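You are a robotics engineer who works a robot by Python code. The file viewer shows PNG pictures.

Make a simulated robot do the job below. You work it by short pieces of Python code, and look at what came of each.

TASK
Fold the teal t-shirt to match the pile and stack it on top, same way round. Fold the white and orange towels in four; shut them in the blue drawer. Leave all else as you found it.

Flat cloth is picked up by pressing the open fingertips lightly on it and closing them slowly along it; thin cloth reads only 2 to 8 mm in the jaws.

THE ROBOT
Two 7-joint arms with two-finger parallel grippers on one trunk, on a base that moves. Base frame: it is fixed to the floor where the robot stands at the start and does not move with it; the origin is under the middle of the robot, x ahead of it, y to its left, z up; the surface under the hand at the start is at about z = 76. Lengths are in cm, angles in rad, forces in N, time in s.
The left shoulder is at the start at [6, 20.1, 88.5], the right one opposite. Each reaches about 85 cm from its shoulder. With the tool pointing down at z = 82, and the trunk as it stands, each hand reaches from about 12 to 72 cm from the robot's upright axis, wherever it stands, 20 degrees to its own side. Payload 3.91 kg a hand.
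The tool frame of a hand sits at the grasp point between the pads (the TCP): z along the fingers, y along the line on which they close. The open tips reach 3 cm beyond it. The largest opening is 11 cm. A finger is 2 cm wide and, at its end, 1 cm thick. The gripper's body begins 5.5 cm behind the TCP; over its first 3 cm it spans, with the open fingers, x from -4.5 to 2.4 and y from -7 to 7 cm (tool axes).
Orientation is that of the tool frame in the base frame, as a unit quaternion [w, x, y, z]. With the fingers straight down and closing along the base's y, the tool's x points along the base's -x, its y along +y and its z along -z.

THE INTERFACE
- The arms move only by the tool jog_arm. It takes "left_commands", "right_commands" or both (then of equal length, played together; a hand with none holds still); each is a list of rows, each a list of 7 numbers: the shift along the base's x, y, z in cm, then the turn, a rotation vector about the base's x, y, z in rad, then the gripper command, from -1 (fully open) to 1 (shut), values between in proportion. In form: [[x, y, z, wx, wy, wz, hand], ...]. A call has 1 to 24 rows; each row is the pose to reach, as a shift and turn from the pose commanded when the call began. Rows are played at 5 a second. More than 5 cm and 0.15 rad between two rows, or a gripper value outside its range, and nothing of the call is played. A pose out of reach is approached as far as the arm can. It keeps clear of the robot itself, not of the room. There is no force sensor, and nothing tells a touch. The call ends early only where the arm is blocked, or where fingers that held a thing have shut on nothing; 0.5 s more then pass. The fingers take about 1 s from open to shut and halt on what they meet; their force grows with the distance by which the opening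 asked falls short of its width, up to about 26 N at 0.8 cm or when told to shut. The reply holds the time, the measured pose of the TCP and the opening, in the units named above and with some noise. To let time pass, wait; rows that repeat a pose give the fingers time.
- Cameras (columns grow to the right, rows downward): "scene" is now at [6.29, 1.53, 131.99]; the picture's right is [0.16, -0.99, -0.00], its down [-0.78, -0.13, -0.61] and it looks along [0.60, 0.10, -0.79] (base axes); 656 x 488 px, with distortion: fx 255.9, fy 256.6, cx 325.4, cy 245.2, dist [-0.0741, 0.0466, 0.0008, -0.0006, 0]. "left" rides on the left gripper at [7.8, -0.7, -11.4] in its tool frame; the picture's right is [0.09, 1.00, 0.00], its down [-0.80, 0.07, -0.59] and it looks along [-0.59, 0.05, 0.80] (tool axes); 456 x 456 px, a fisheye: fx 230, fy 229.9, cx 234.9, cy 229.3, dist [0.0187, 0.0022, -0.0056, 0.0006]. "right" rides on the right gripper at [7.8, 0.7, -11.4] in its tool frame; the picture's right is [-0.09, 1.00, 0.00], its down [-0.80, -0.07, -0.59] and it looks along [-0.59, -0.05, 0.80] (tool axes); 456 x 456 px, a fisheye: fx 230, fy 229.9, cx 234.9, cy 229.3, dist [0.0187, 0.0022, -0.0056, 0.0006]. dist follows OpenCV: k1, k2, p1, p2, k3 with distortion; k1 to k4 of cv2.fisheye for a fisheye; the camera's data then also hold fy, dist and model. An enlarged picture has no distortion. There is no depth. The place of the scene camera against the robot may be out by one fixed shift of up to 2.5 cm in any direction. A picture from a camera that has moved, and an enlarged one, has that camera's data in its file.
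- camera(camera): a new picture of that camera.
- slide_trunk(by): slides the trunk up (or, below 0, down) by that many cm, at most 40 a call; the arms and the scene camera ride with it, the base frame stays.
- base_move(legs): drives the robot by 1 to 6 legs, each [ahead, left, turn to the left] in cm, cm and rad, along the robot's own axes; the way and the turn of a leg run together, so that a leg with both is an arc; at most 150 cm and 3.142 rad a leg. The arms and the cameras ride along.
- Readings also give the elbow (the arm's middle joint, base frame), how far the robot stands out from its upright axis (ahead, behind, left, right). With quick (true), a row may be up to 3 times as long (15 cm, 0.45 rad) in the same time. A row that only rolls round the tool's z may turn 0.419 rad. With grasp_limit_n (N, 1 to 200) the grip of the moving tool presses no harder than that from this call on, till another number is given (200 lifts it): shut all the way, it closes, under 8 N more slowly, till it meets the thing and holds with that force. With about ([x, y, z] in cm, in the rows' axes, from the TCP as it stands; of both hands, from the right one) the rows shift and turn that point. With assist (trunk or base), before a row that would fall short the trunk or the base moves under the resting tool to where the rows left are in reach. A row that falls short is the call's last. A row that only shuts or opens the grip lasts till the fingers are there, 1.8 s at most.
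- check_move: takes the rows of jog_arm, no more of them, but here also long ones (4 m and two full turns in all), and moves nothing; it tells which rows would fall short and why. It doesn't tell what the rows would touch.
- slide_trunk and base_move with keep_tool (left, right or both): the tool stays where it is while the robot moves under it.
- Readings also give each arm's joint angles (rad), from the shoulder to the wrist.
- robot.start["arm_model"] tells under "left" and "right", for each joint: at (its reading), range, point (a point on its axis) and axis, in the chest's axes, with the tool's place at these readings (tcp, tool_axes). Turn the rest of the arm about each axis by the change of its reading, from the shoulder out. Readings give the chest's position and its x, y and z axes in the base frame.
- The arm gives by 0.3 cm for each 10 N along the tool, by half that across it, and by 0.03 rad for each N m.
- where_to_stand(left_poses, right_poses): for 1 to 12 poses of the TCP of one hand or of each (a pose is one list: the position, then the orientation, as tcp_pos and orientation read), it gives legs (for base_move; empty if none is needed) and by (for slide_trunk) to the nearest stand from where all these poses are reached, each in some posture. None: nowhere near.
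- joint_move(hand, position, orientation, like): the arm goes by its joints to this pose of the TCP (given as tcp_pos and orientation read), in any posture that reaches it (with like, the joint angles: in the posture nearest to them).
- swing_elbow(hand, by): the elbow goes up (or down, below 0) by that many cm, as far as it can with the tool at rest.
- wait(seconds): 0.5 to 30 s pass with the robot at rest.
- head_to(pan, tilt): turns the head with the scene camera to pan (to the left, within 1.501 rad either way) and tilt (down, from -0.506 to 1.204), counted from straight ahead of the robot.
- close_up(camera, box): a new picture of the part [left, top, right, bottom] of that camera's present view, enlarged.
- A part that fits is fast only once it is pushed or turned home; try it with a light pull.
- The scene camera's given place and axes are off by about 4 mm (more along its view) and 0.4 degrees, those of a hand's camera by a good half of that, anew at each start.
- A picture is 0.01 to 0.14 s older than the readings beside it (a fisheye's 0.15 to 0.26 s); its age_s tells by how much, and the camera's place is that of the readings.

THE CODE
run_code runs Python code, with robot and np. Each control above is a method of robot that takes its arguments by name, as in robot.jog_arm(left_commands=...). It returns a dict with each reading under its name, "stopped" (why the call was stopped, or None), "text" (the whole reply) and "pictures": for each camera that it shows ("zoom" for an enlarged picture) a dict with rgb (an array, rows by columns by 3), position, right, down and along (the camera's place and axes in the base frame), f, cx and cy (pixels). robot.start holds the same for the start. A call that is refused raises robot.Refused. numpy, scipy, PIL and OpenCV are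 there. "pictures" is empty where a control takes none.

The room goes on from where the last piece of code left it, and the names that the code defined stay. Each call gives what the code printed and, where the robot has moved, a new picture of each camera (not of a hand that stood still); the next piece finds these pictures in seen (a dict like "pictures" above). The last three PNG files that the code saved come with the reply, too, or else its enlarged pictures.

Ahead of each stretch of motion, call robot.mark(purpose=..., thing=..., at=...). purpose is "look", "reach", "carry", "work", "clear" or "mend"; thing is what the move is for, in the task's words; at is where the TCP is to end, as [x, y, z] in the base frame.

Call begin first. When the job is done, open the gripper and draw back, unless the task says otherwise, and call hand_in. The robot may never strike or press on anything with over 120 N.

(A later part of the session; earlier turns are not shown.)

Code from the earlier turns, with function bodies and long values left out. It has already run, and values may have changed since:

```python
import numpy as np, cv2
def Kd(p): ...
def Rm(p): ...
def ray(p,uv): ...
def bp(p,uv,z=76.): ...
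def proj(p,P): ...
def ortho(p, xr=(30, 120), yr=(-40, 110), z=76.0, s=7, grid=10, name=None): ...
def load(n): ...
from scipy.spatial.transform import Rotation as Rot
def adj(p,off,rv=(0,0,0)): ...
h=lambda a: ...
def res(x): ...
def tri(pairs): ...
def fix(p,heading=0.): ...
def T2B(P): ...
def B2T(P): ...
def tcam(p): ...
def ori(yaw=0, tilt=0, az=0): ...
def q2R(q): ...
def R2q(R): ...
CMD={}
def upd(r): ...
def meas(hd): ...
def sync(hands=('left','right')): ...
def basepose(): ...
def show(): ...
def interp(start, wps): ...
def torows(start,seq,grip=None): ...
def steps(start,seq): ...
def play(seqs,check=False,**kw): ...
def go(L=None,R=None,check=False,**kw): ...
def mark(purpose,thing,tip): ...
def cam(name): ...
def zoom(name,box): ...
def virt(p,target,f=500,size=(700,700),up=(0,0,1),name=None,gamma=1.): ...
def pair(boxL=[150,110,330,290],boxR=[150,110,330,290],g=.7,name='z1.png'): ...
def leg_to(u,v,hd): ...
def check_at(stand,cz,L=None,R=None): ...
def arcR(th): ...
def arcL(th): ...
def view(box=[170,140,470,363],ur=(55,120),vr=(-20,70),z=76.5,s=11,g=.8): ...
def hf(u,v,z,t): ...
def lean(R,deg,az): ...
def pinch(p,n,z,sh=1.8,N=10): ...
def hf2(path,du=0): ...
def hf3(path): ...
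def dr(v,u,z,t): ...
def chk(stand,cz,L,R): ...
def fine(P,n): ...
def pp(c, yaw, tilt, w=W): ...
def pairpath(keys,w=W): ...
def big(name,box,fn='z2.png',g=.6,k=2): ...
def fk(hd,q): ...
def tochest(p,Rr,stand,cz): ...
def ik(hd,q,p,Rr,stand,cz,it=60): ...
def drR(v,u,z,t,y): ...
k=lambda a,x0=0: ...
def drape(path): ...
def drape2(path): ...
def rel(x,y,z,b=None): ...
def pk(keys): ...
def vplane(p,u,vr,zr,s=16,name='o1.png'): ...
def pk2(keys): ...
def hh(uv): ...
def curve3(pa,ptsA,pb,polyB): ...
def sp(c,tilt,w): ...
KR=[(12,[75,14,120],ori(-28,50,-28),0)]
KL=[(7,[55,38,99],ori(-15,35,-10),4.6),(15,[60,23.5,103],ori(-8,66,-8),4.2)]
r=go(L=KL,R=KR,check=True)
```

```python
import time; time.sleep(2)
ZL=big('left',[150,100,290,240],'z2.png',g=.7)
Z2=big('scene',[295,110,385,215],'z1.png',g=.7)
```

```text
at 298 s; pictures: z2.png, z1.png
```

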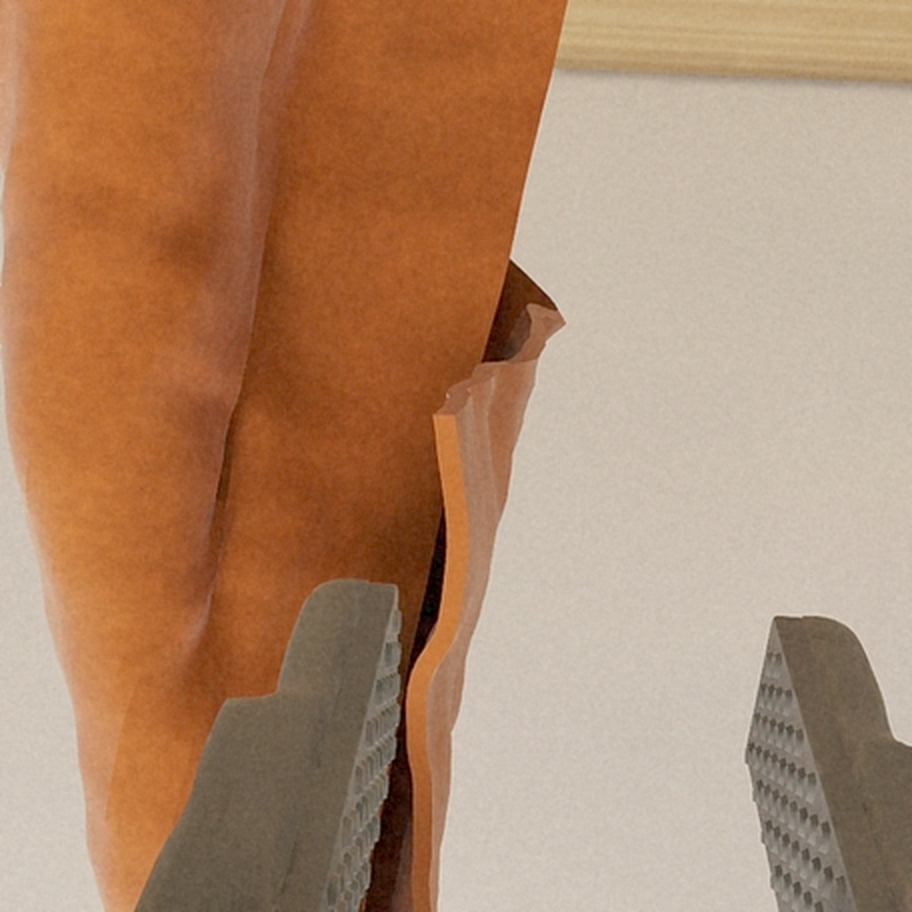

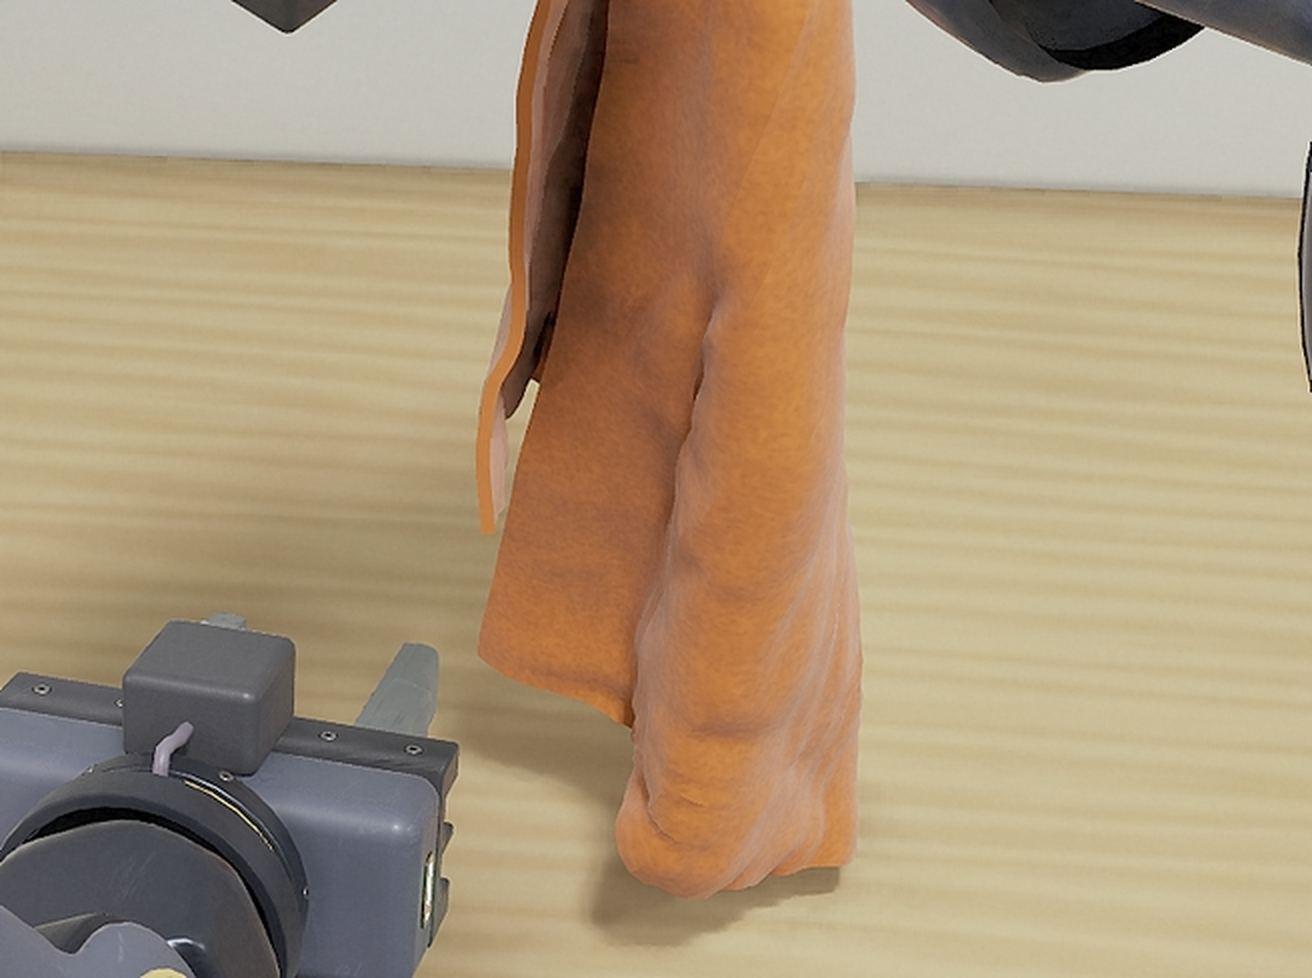

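```python
print('C2',tri([(ZL,hh((445,414))),(Z2,hh((488,533)))]))
print('edge');curve3(ZL,[(458,520),(452,610),(422,680),(418,800)],Z2,[(488,533),(484,440),(492,385),(517,340),(516,250),(526,70),(540,0)])
print('lower edge',tri([(ZL,hh((485,365))),(Z2,hh((506,445)))]),tri([(ZL,hh((560,320))),(Z2,hh((537,380)))]))
print('long edge');curve3(ZL,[(565,10),(520,210),(485,350)],Z2,[(478,655),(510,490),(545,360),(580,200),(608,0)])
```

```text
C2 (array([69.6 , 19.96, 99.  ]), [0.09, 0.09])
edge
(458, 520) (array([ 71.35,  20.1 , 100.97]), [0.0, 0.0])
(452, 610) (array([ 75.26,  19.35, 103.  ]), [0.01, 0.01])
(422, 680) (array([ 72.9 ,  19.19, 104.54]), [0.0, 0.0])
(418, 800) (array([ 73.17,  19.19, 107.4 ]), [0.01, 0.01])
lower edge (array([75.53, 19.73, 97.25]), [0.02, 0.02]) (array([82.06, 19.86, 94.77]), [0.84, 0.84])
long edge
(565, 10) (array([80.4 , 20.41, 87.8 ]), [0.01, 0.01])
(520, 210) (array([80.86, 19.53, 92.5 ]), [0.0, 0.0])
(485, 350) (array([81.41, 18.72, 96.03]), [0.0, 0.0])
at 298 s; pictures: none, as the robot has not moved
```

```python
Rl=ori(-2,72,-2)
mark('reach','orange towel',(73.1,19.85,99.4))
go(L=[(4,[66.5,20.1,101.5],Rl,4.0),(8,[73.1,19.85,99.4],Rl,4.0),(9,None,None,4.0),(10,None,None,0)])
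show()
ZL=big('left',[150,100,310,260],'z2.png',g=.7)
Z2=big('scene',[285,110,385,215],'z1.png',g=.7)
```

```text
left tip [73.04 19.98 99.4 ] err [-0.06  0.13  0.  ] rot err 0.002 open 0.3 q [-0.49, 0.908, -0.175, 1.878, 0.501, -0.878, -0.422] elbow [ 39.  31. 134.]
right tip [ 74.85  14.01 120.08] err [-0.15  0.01  0.08] rot err 0.007 open 0.6 q [-0.712, 0.834, -0.098, 1.004, -1.061, 1.23, 1.354] elbow [ 34.   3. 137.]
base [ 9.38 15.03  0.02] chest z 109.9 t 300.7 stopped None
at 301 s; pictures: scene, left, z2.png, z1.png
```

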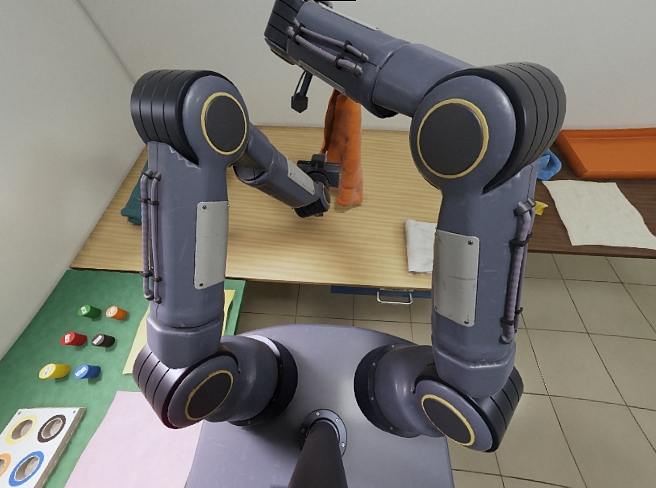

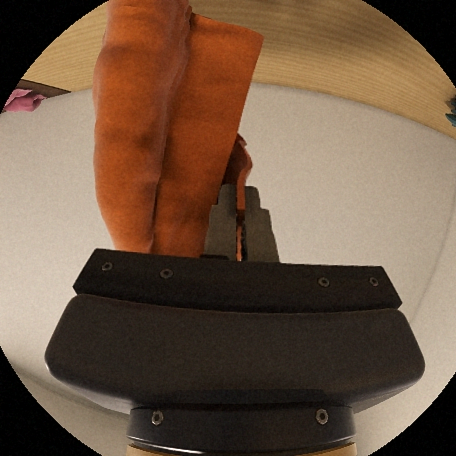

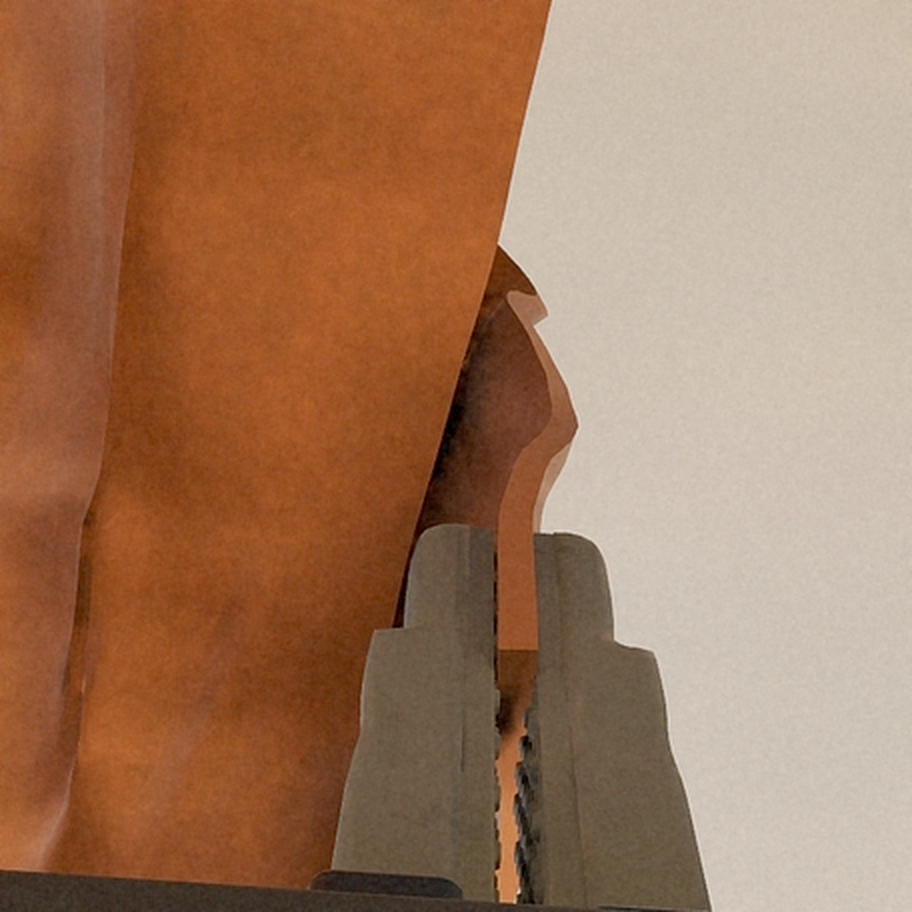

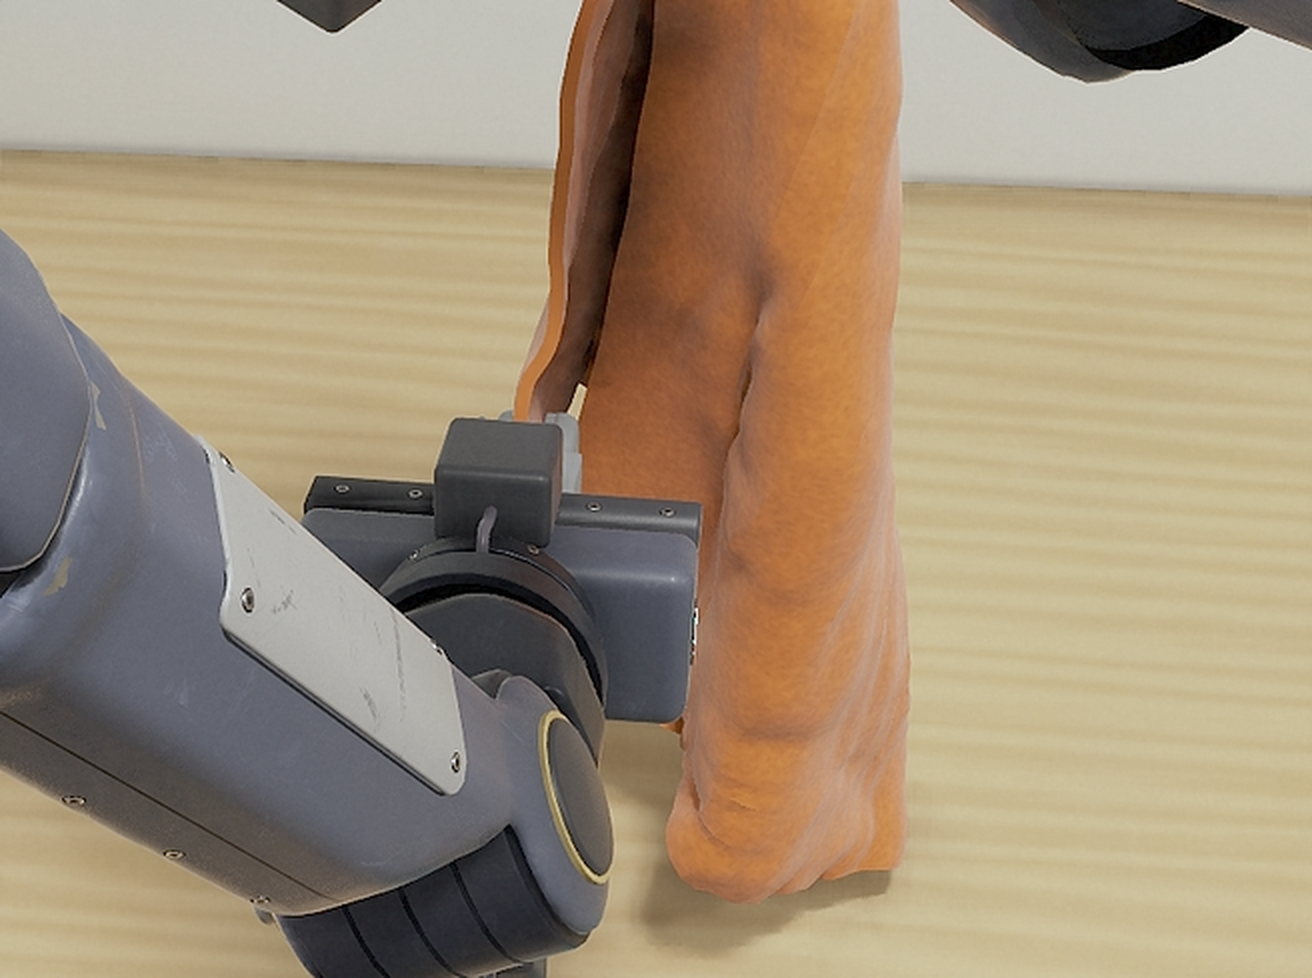

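```python
tipL=np.array([73.04,19.98,99.4]); d=ray(ZL,[hh((517,650))])[0]; o=np.array(ZL['position']); Ml=Rl.as_matrix()
for xx in (1.0,1.3,1.6):
    t=(xx-(o-tipL)@Ml[:,0])/(d@Ml[:,0]); print(xx,((o+d*t-tipL)@Ml).round(2))
l,r_=sp((57,16,118),35,21.5)
KL=[(9,[67,25,107],None,0),(19,l[0],l[1],0)]
from scipy.spatial.transform import Slerp
KL[0]=(9,[67,24.5,107],Slerp([0,1],Rot.concatenate([Rl,l[1]]))(.45),0)
KR=[(9,[67,8.5,119],ori(30,42,-5),0),(19,r_[0],r_[1],0)]
r=go(L=KL,R=KR,check=True)
a=interp(CMD['left'],KL); b=interp(CMD['right'],KR); print([round(float(np.linalg.norm(x[0]-y[0])),1) for x,y in zip(a,b)])
```

```text
1.0 [ 1.    0.25 -3.29]
1.3 [ 1.3   0.21 -3.79]
1.6 [ 1.6   0.17 -4.28]
left rows 19 max step 1.67 0.091
right rows 19 max step 1.22 0.105
every row is in reach
[21.1, 20.8, 20.5, 20.3, 20.2, 20.1, 20.1, 20.0, 20.0, 20.0, 20.0, 20.1, 20.2, 20.4, 20.6, 20.8, 21.0, 21.3, 21.5]
at 301 s; pictures: scene
```

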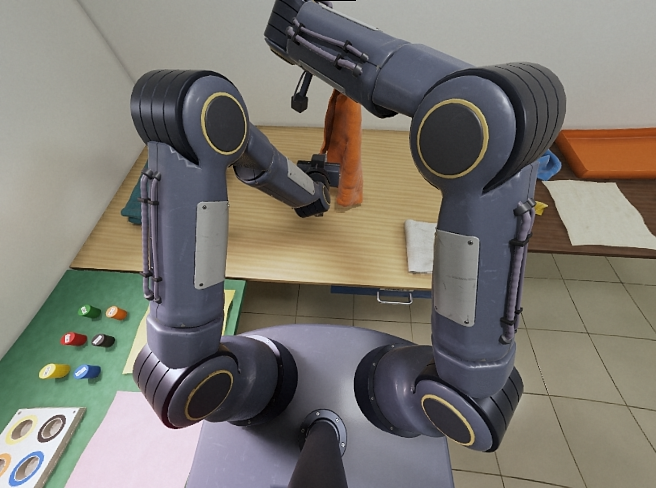

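```python
mark('work','orange towel',(57,16,118))
go(L=KL,R=KR)
show(); time.sleep(1.5)
Z2=big('scene',[230,60,430,290],'z1.png',g=.7)
```

```text
left tip [ 56.92  26.84 117.98] err [-0.08  0.09 -0.02] rot err 0.005 open 0.3 q [-1.702, 0.475, -1.506, 1.806, 0.009, 0.771, -1.365] elbow [ 13.  31. 143.]
right tip [ 56.88   5.41 118.11] err [-0.12  0.16  0.11] rot err 0.005 open 0.57 q [-0.375, 0.138, 0.243, 1.801, -0.78, 0.988, -0.686] elbow [ 20. -15. 142.]
base [ 9.38 15.03  0.02] chest z 109.92 t 306.0 stopped None
at 308 s; pictures: scene, right, left, z1.png
```

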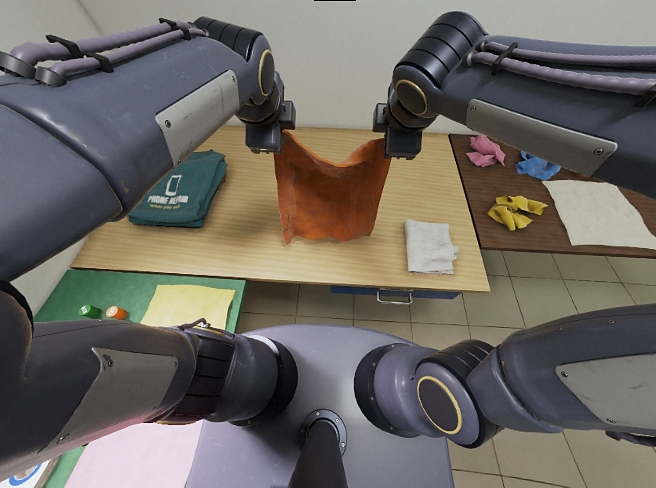

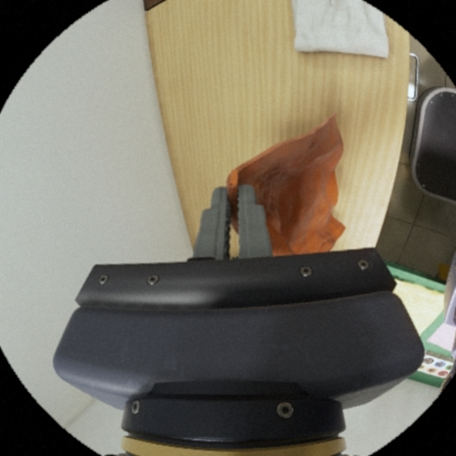

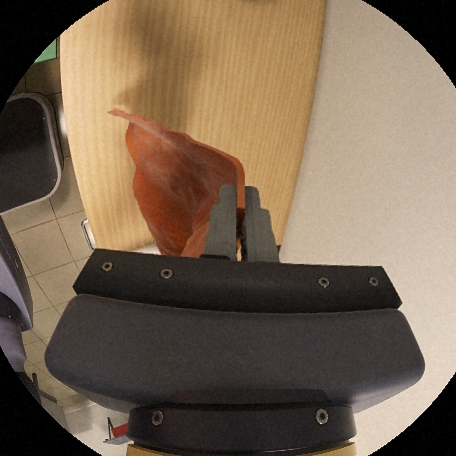

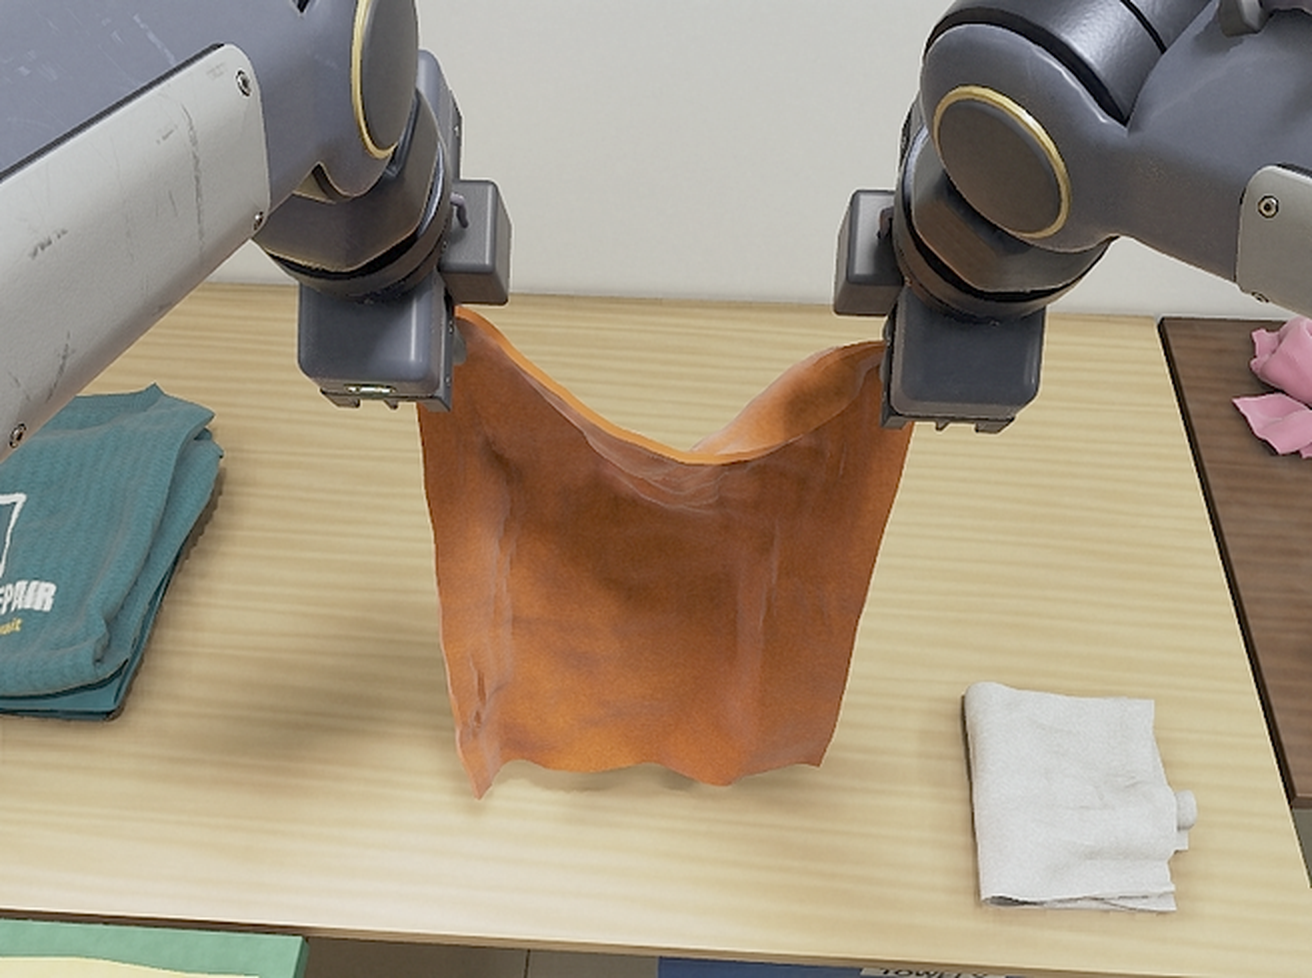

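```python
ZL=big('left',[90,90,270,270],'z2.png',g=.7)
ZR=big('right',[200,95,380,275],'z3.png',g=.7)
Z2=big('scene',[260,110,410,260],'z1.png',g=.7)
```

```text
at 310 s; pictures: z2.png, z3.png, z1.png
```

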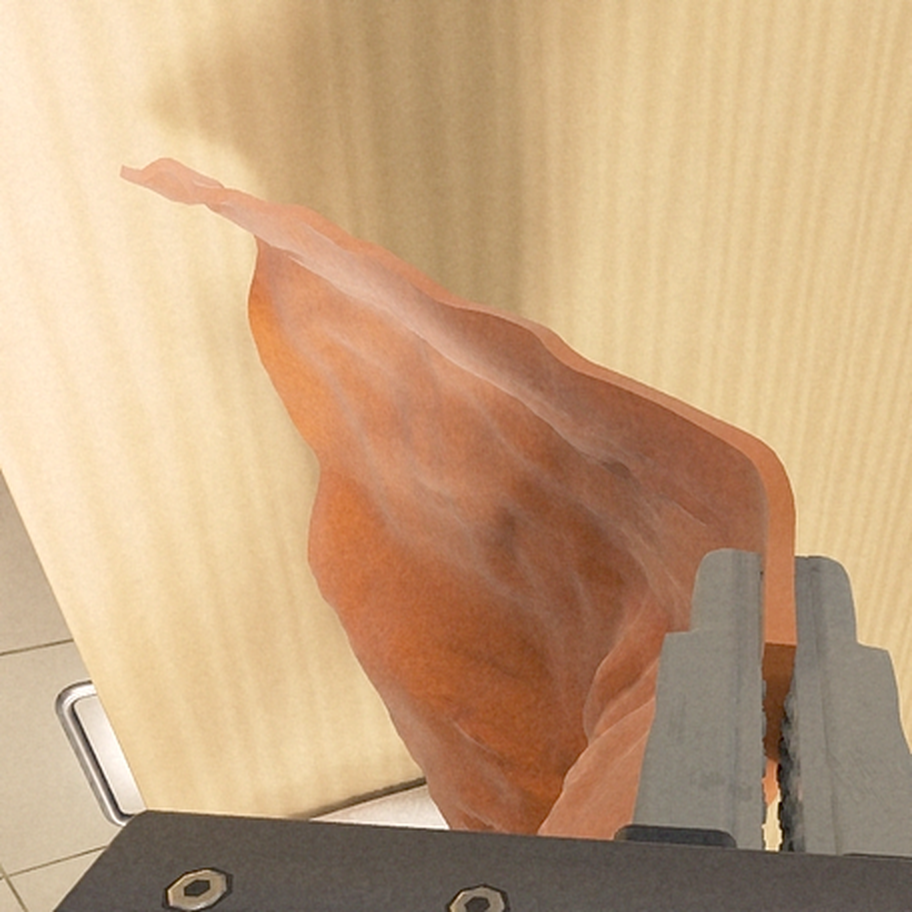

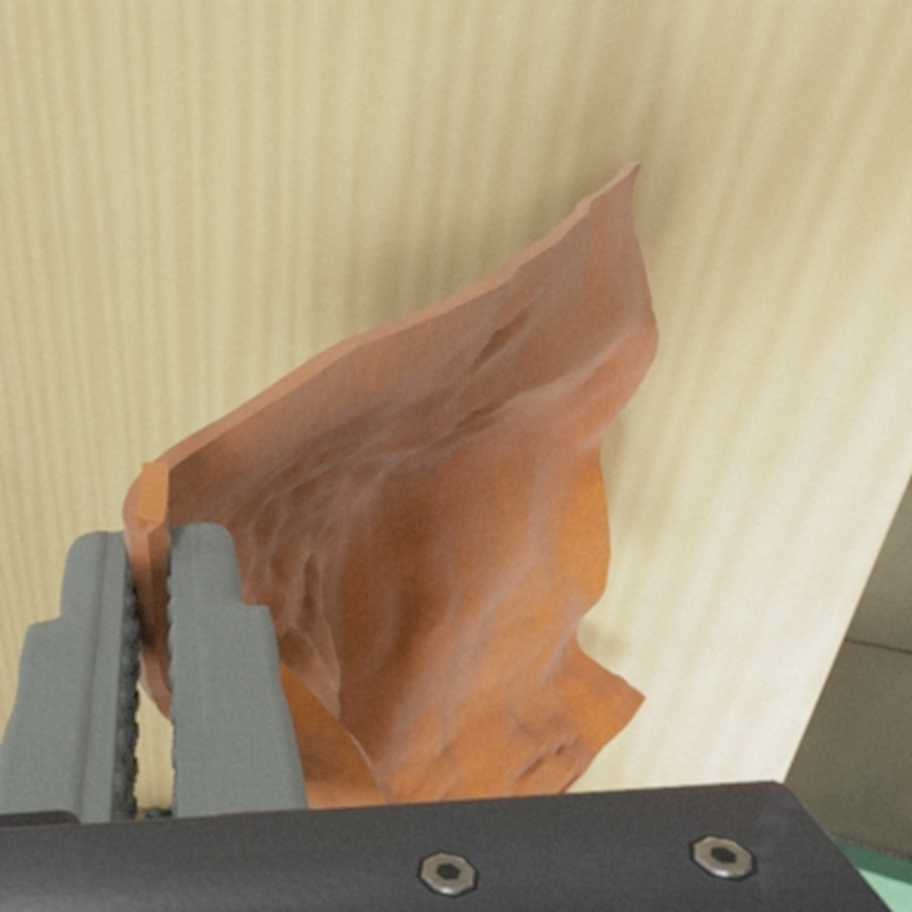

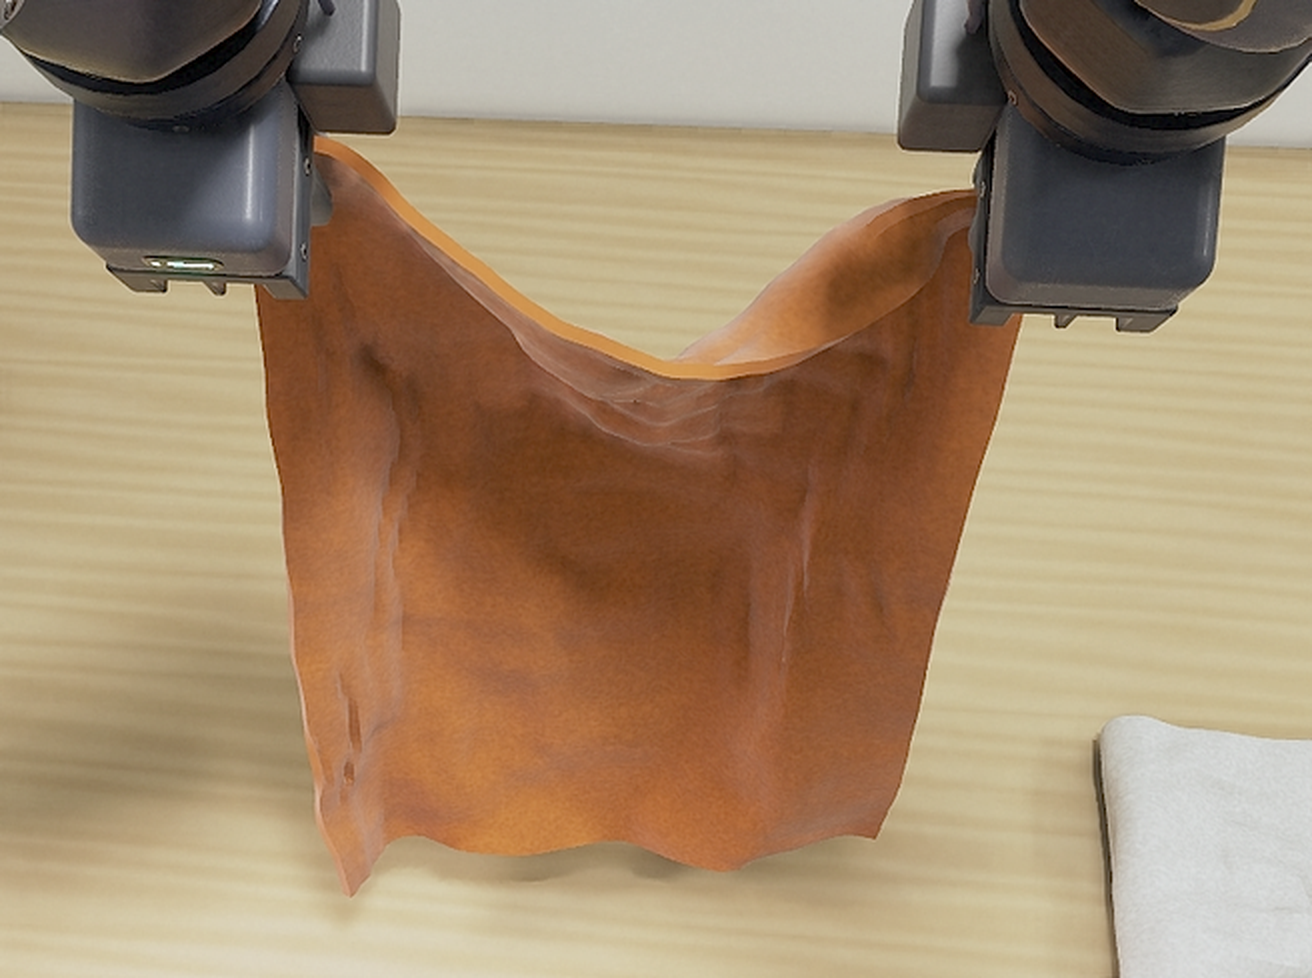

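```python
print('BL',tri([(ZL,hh((122,172))),(Z2,hh((349,894))),(ZR,hh((644,697)))]))
print('BR',tri([(ZR,hh((638,163))),(Z2,hh((878,837)))]))
print('bottom edge from L');curve3(ZL,[(257,240),(249,310),(280,390),(320,465),(308,555),(345,630),(420,770)],Z2,[(349,894),(385,848),(415,835),(460,851),(530,856),(580,846),(620,840),(670,856),(720,872),(770,850),(840,835),(878,837)])
print('bottom edge from R');curve3(ZR,[(635,230),(657,335),(603,440),(608,570),(578,635)],Z2,[(349,894),(385,848),(415,835),(460,851),(530,856),(580,846),(620,840),(670,856),(720,872),(770,850),(840,835),(878,837)])
print('top edge mid, if z=113..116',[bp(Z2,[hh((690,370))],z) for z in (113,114.5,116)])
# right corner in the jaws
tipR=np.array([56.88,5.41,118.11]); Mr=CMD['right'][1].as_matrix(); o=np.array(ZR['position'])
for uv in [(155,463),(150,518)]:
    d=ray(ZR,[hh(uv)])[0]
    for zz in (0,-1.5):
        t=(zz-(o-tipR)@Mr[:,2])/(d@Mr[:,2]); print(uv,zz,((o+d*t-tipR)@Mr).round(2))
```

```text
BL (array([51.37, 29.25, 83.22]), [0.07, 0.07, 0.13])
BR (array([57.02,  3.95, 81.97]), [0.06, 0.06])
bottom edge from L
(257, 240) (array([55.86, 26.68, 81.57]), [0.01, 0.01])
(249, 310) (array([54.88, 23.98, 81.95]), [0.0, 0.0])
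(280, 390) (array([55.55, 20.23, 81.11]), [0.01, 0.01])
(320, 465) (array([56.71, 16.24, 80.6 ]), [0.0, 0.0])
(308, 555) (array([55.2 , 11.58, 80.76]), [0.0, 0.0])
(345, 630) (array([55.9 ,  7.81, 82.73]), [0.0, 0.0])
(420, 770) (array([55.2 ,  3.79, 88.82]), [2.34, 2.34])
bottom edge from R
(635, 230) (array([56.62,  6.51, 82.18]), [0.01, 0.01])
(657, 335) (array([54.79, 10.68, 82.43]), [0.01, 0.01])
(603, 440) (array([56.3 , 16.17, 81.25]), [0.0, 0.0])
(608, 570) (array([54.55, 22.51, 82.47]), [0.0, 0.0])
(578, 635) (array([55.92, 29.33, 78.34]), [0.0, 0.0])
top edge mid, if z=113..116 [array([[ 55.24,  14.73, 113.  ]]), array([[ 53.62,  14.75, 114.5 ]]), array([[ 52.01,  14.77, 116.  ]])]
(155, 463) 0 [ 2.08  0.19 -0.  ]
(155, 463) -1.5 [ 2.68  0.24 -1.5 ]
(150, 518) 0 [ 1.11  0.01 -0.  ]
(150, 518) -1.5 [ 1.82  0.08 -1.5 ]
at 310 s; pictures: none, as the robot has not moved
```

```python
def sk(keys):
    L=[];R=[]
    for t,c,tilt,w,g in keys:
        l,r_=sp(c,tilt,w); L.append((t,l[0],l[1],g)); R.append((t,r_[0],r_[1],g))
    return L,R
KL,KR=sk([(7,(52,16,114.8),35,25,0),(10,(53.5,16,110),30,25,0),(14,(58,16,104.5),22,25,0),(18,(65,16,99.5),15,25,0),(23,(73,16,94.3),10,25,0)])
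r=go(L=KL,R=KR,check=True)
if 'every row' in r['text']:
    mark('work','orange towel',(73,16,94.3))
    go(L=KL,R=KR); show()
    Z2=big('scene',[250,130,420,290],'z1.png',g=.7)
    ortho(cam('scene'),(40,85),(-5,38),z=76.3,s=20,grid=5,name='o.png')
```

```text
left rows 23 max step 2.30 0.035
right rows 23 max step 2.30 0.035
every row is in reach
left tip [72.86 28.54 94.27] err [-0.14  0.04 -0.03] rot err 0.004 open 0.3 q [-0.545, 1.054, -0.752, 1.162, 0.339, 0.951, -1.642] elbow [ 40.  27. 131.]
right tip [72.86  3.6  94.39] err [-0.14  0.1   0.09] rot err 0.004 open 0.57 q [-0.093, 0.935, 0.18, 1.169, -0.618, 1.021, -1.07] elbow [ 43.  -9. 130.]
base [ 9.38 15.03  0.02] chest z 109.97 t 315.1 stopped None
at 316 s; pictures: scene, right, left, z1.png, o.png
```

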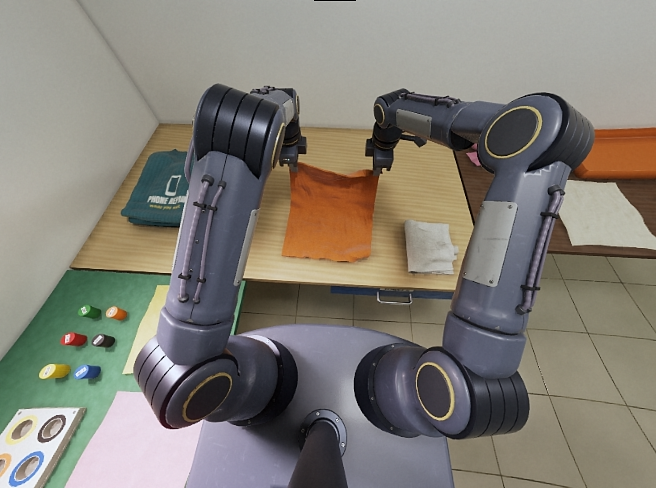

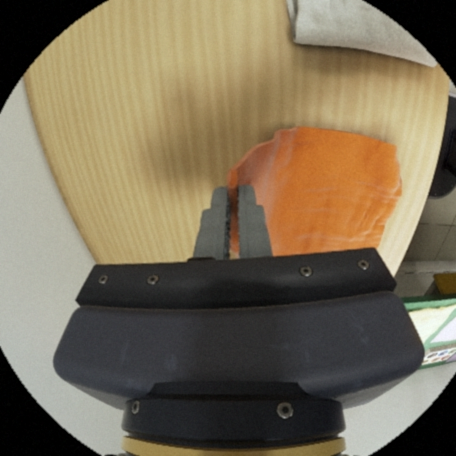

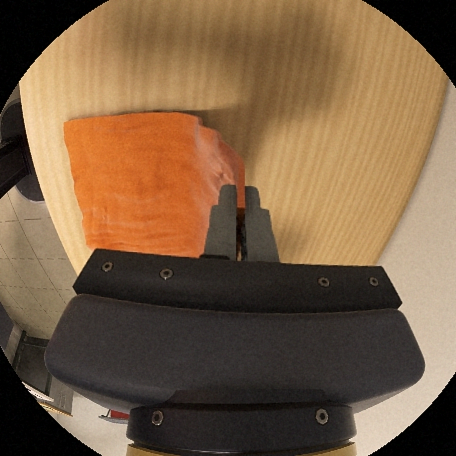

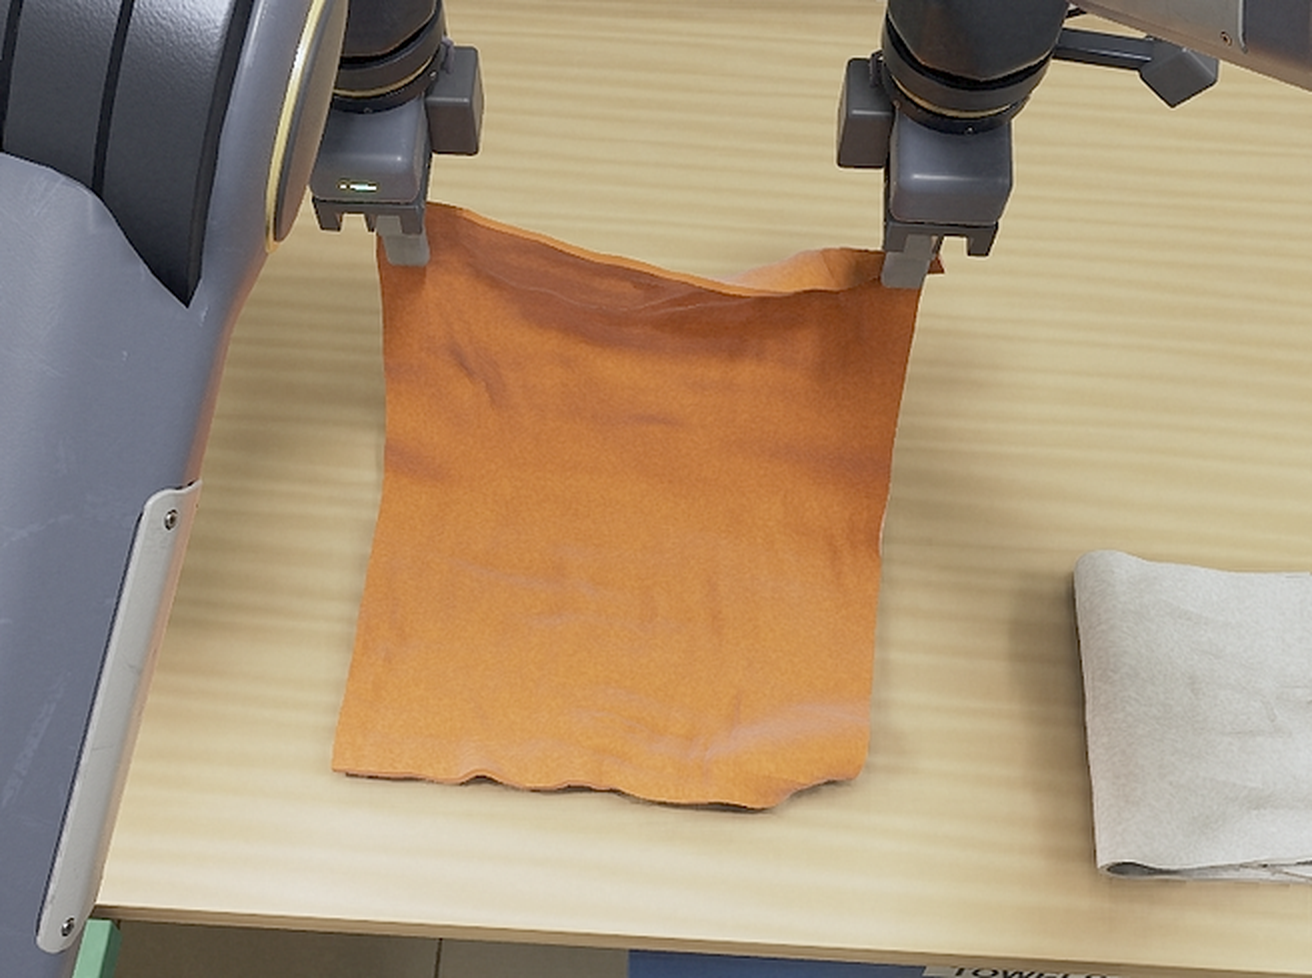

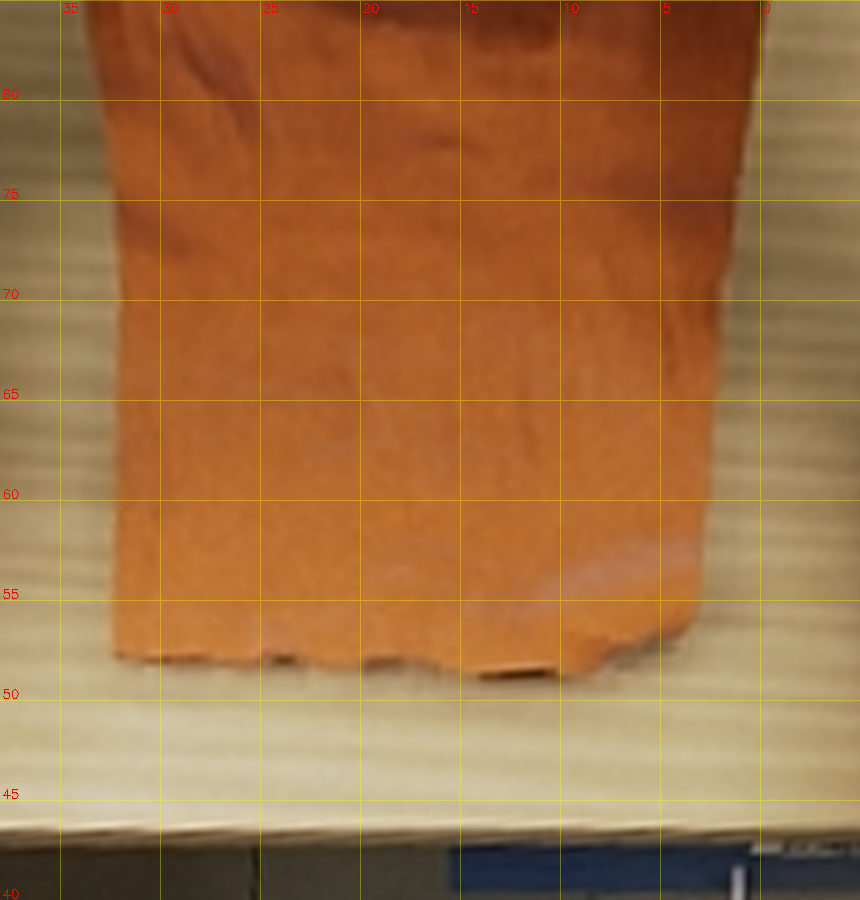

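```python
ZR=big('right',[340,115,430,205],'z3.png',g=.8)
Z2=big('scene',[335,238,385,276],'z1.png',g=.8)
ZL=big('left',[50,170,150,270],'z2.png',g=.8)
```

```text
at 316 s; pictures: z3.png, z1.png, z2.png
```

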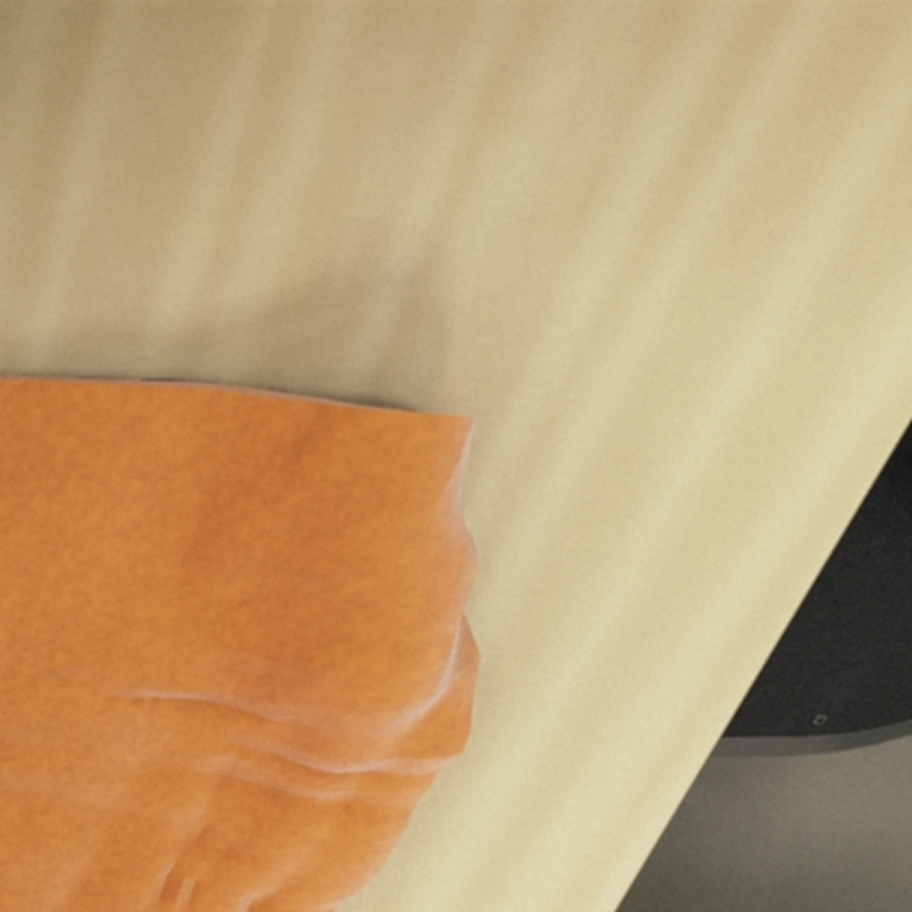

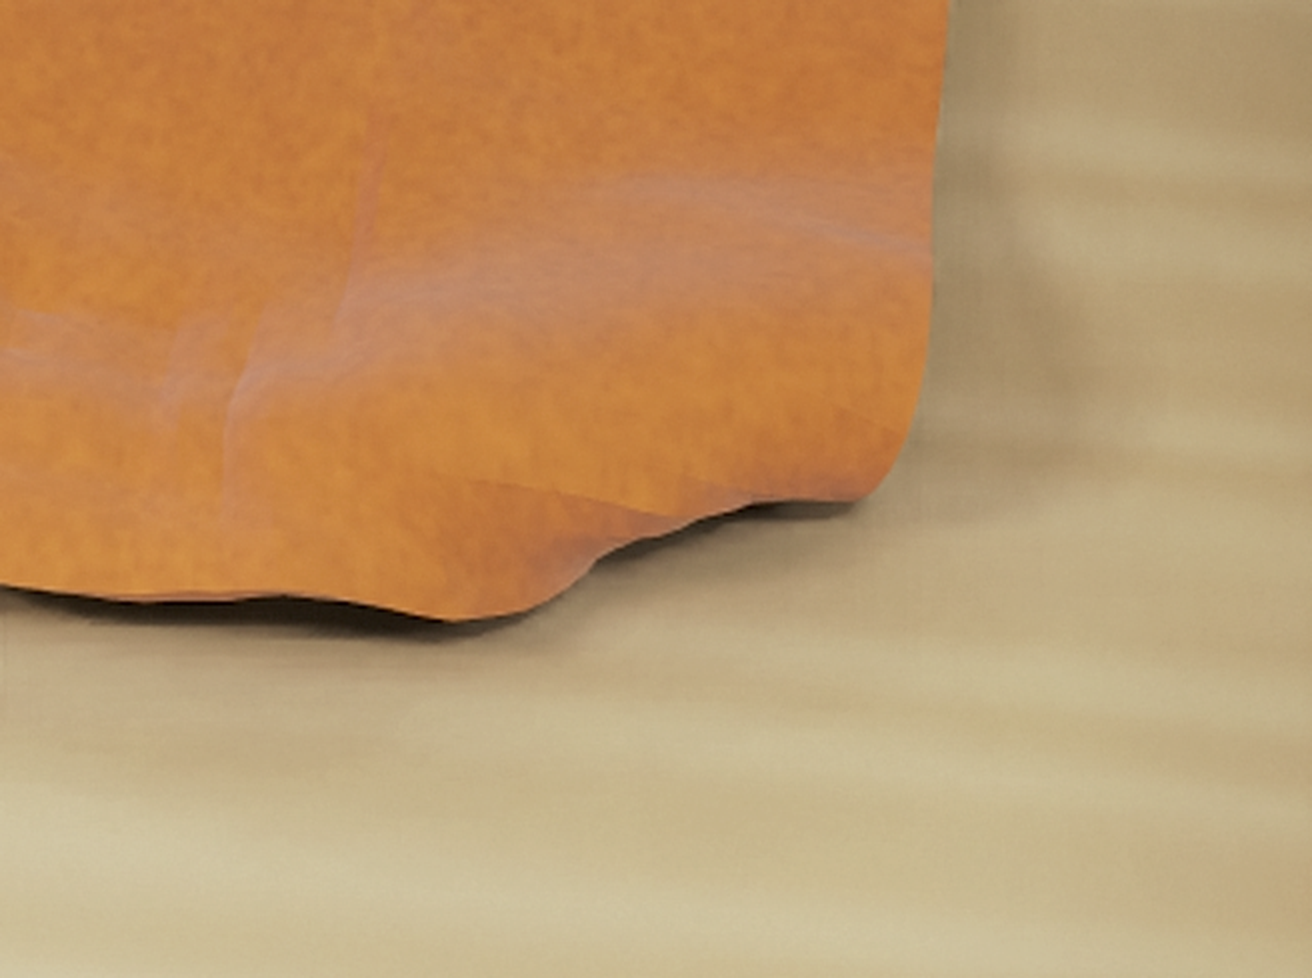

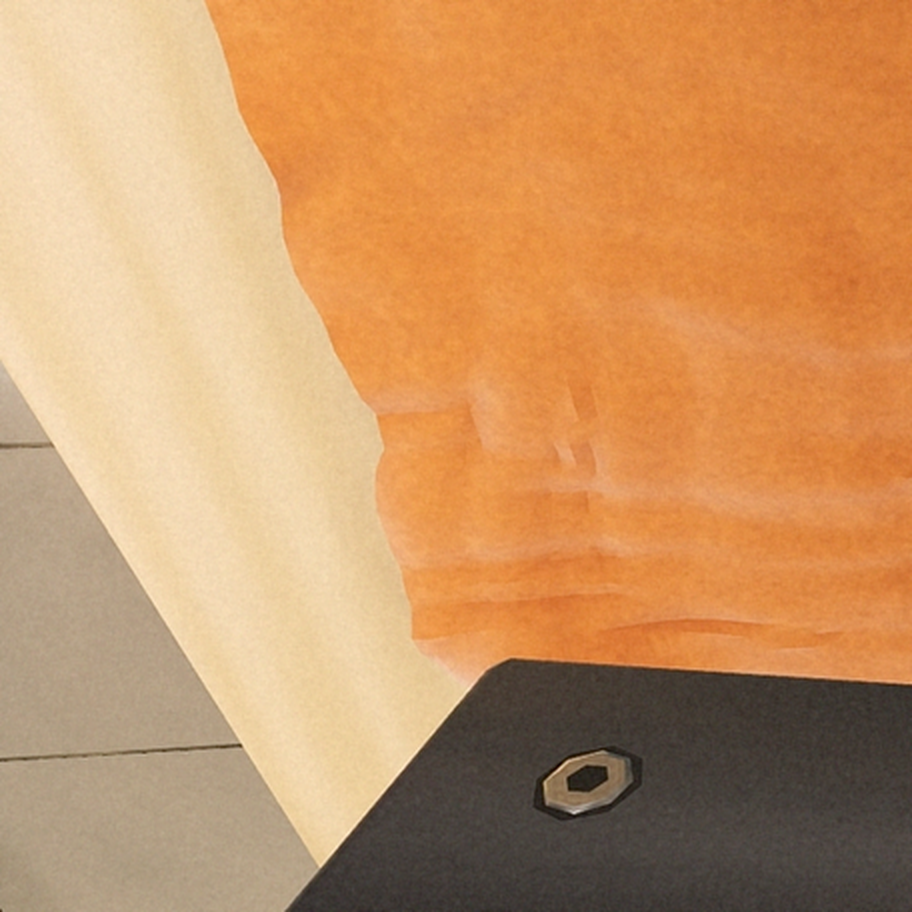

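```python
KL,KR=sk([(4,(78,16.3,92),18,25.3,0),(11,(85,16.5,91),26,25.3,0)])
r=go(L=KL,R=KR,check=True)
if 'every row' in r['text']:
    mark('work','orange towel',(85,16.5,91))
    go(L=KL,R=KR); show()
    Z2=big('scene',[260,140,400,280],'z1.png',g=.7)
    ortho(zoom('scene',[260,140,400,280]),(45,90),(-5,38),z=76.3,s=20,grid=5,name='o.png')
```

```text
left rows 11 max step 1.44 0.035
right rows 11 max step 1.43 0.035
every row is in reach
left tip [84.9  29.21 90.99] err [-0.1   0.06 -0.01] rot err 0.004 open 0.3 q [-0.379, 1.269, -0.723, 0.826, 0.389, 0.747, -1.635] elbow [ 45.  28. 124.]
right tip [84.84  4.04 91.12] err [-0.16  0.19  0.12] rot err 0.005 open 0.57 q [-0.096, 1.183, 0.133, 0.829, -0.709, 0.813, -1.103] elbow [ 47.  -6. 123.]
base [ 9.38 15.03  0.02] chest z 109.91 t 319.1 stopped None
at 319 s; pictures: scene, right, left, z1.png, o.png
```

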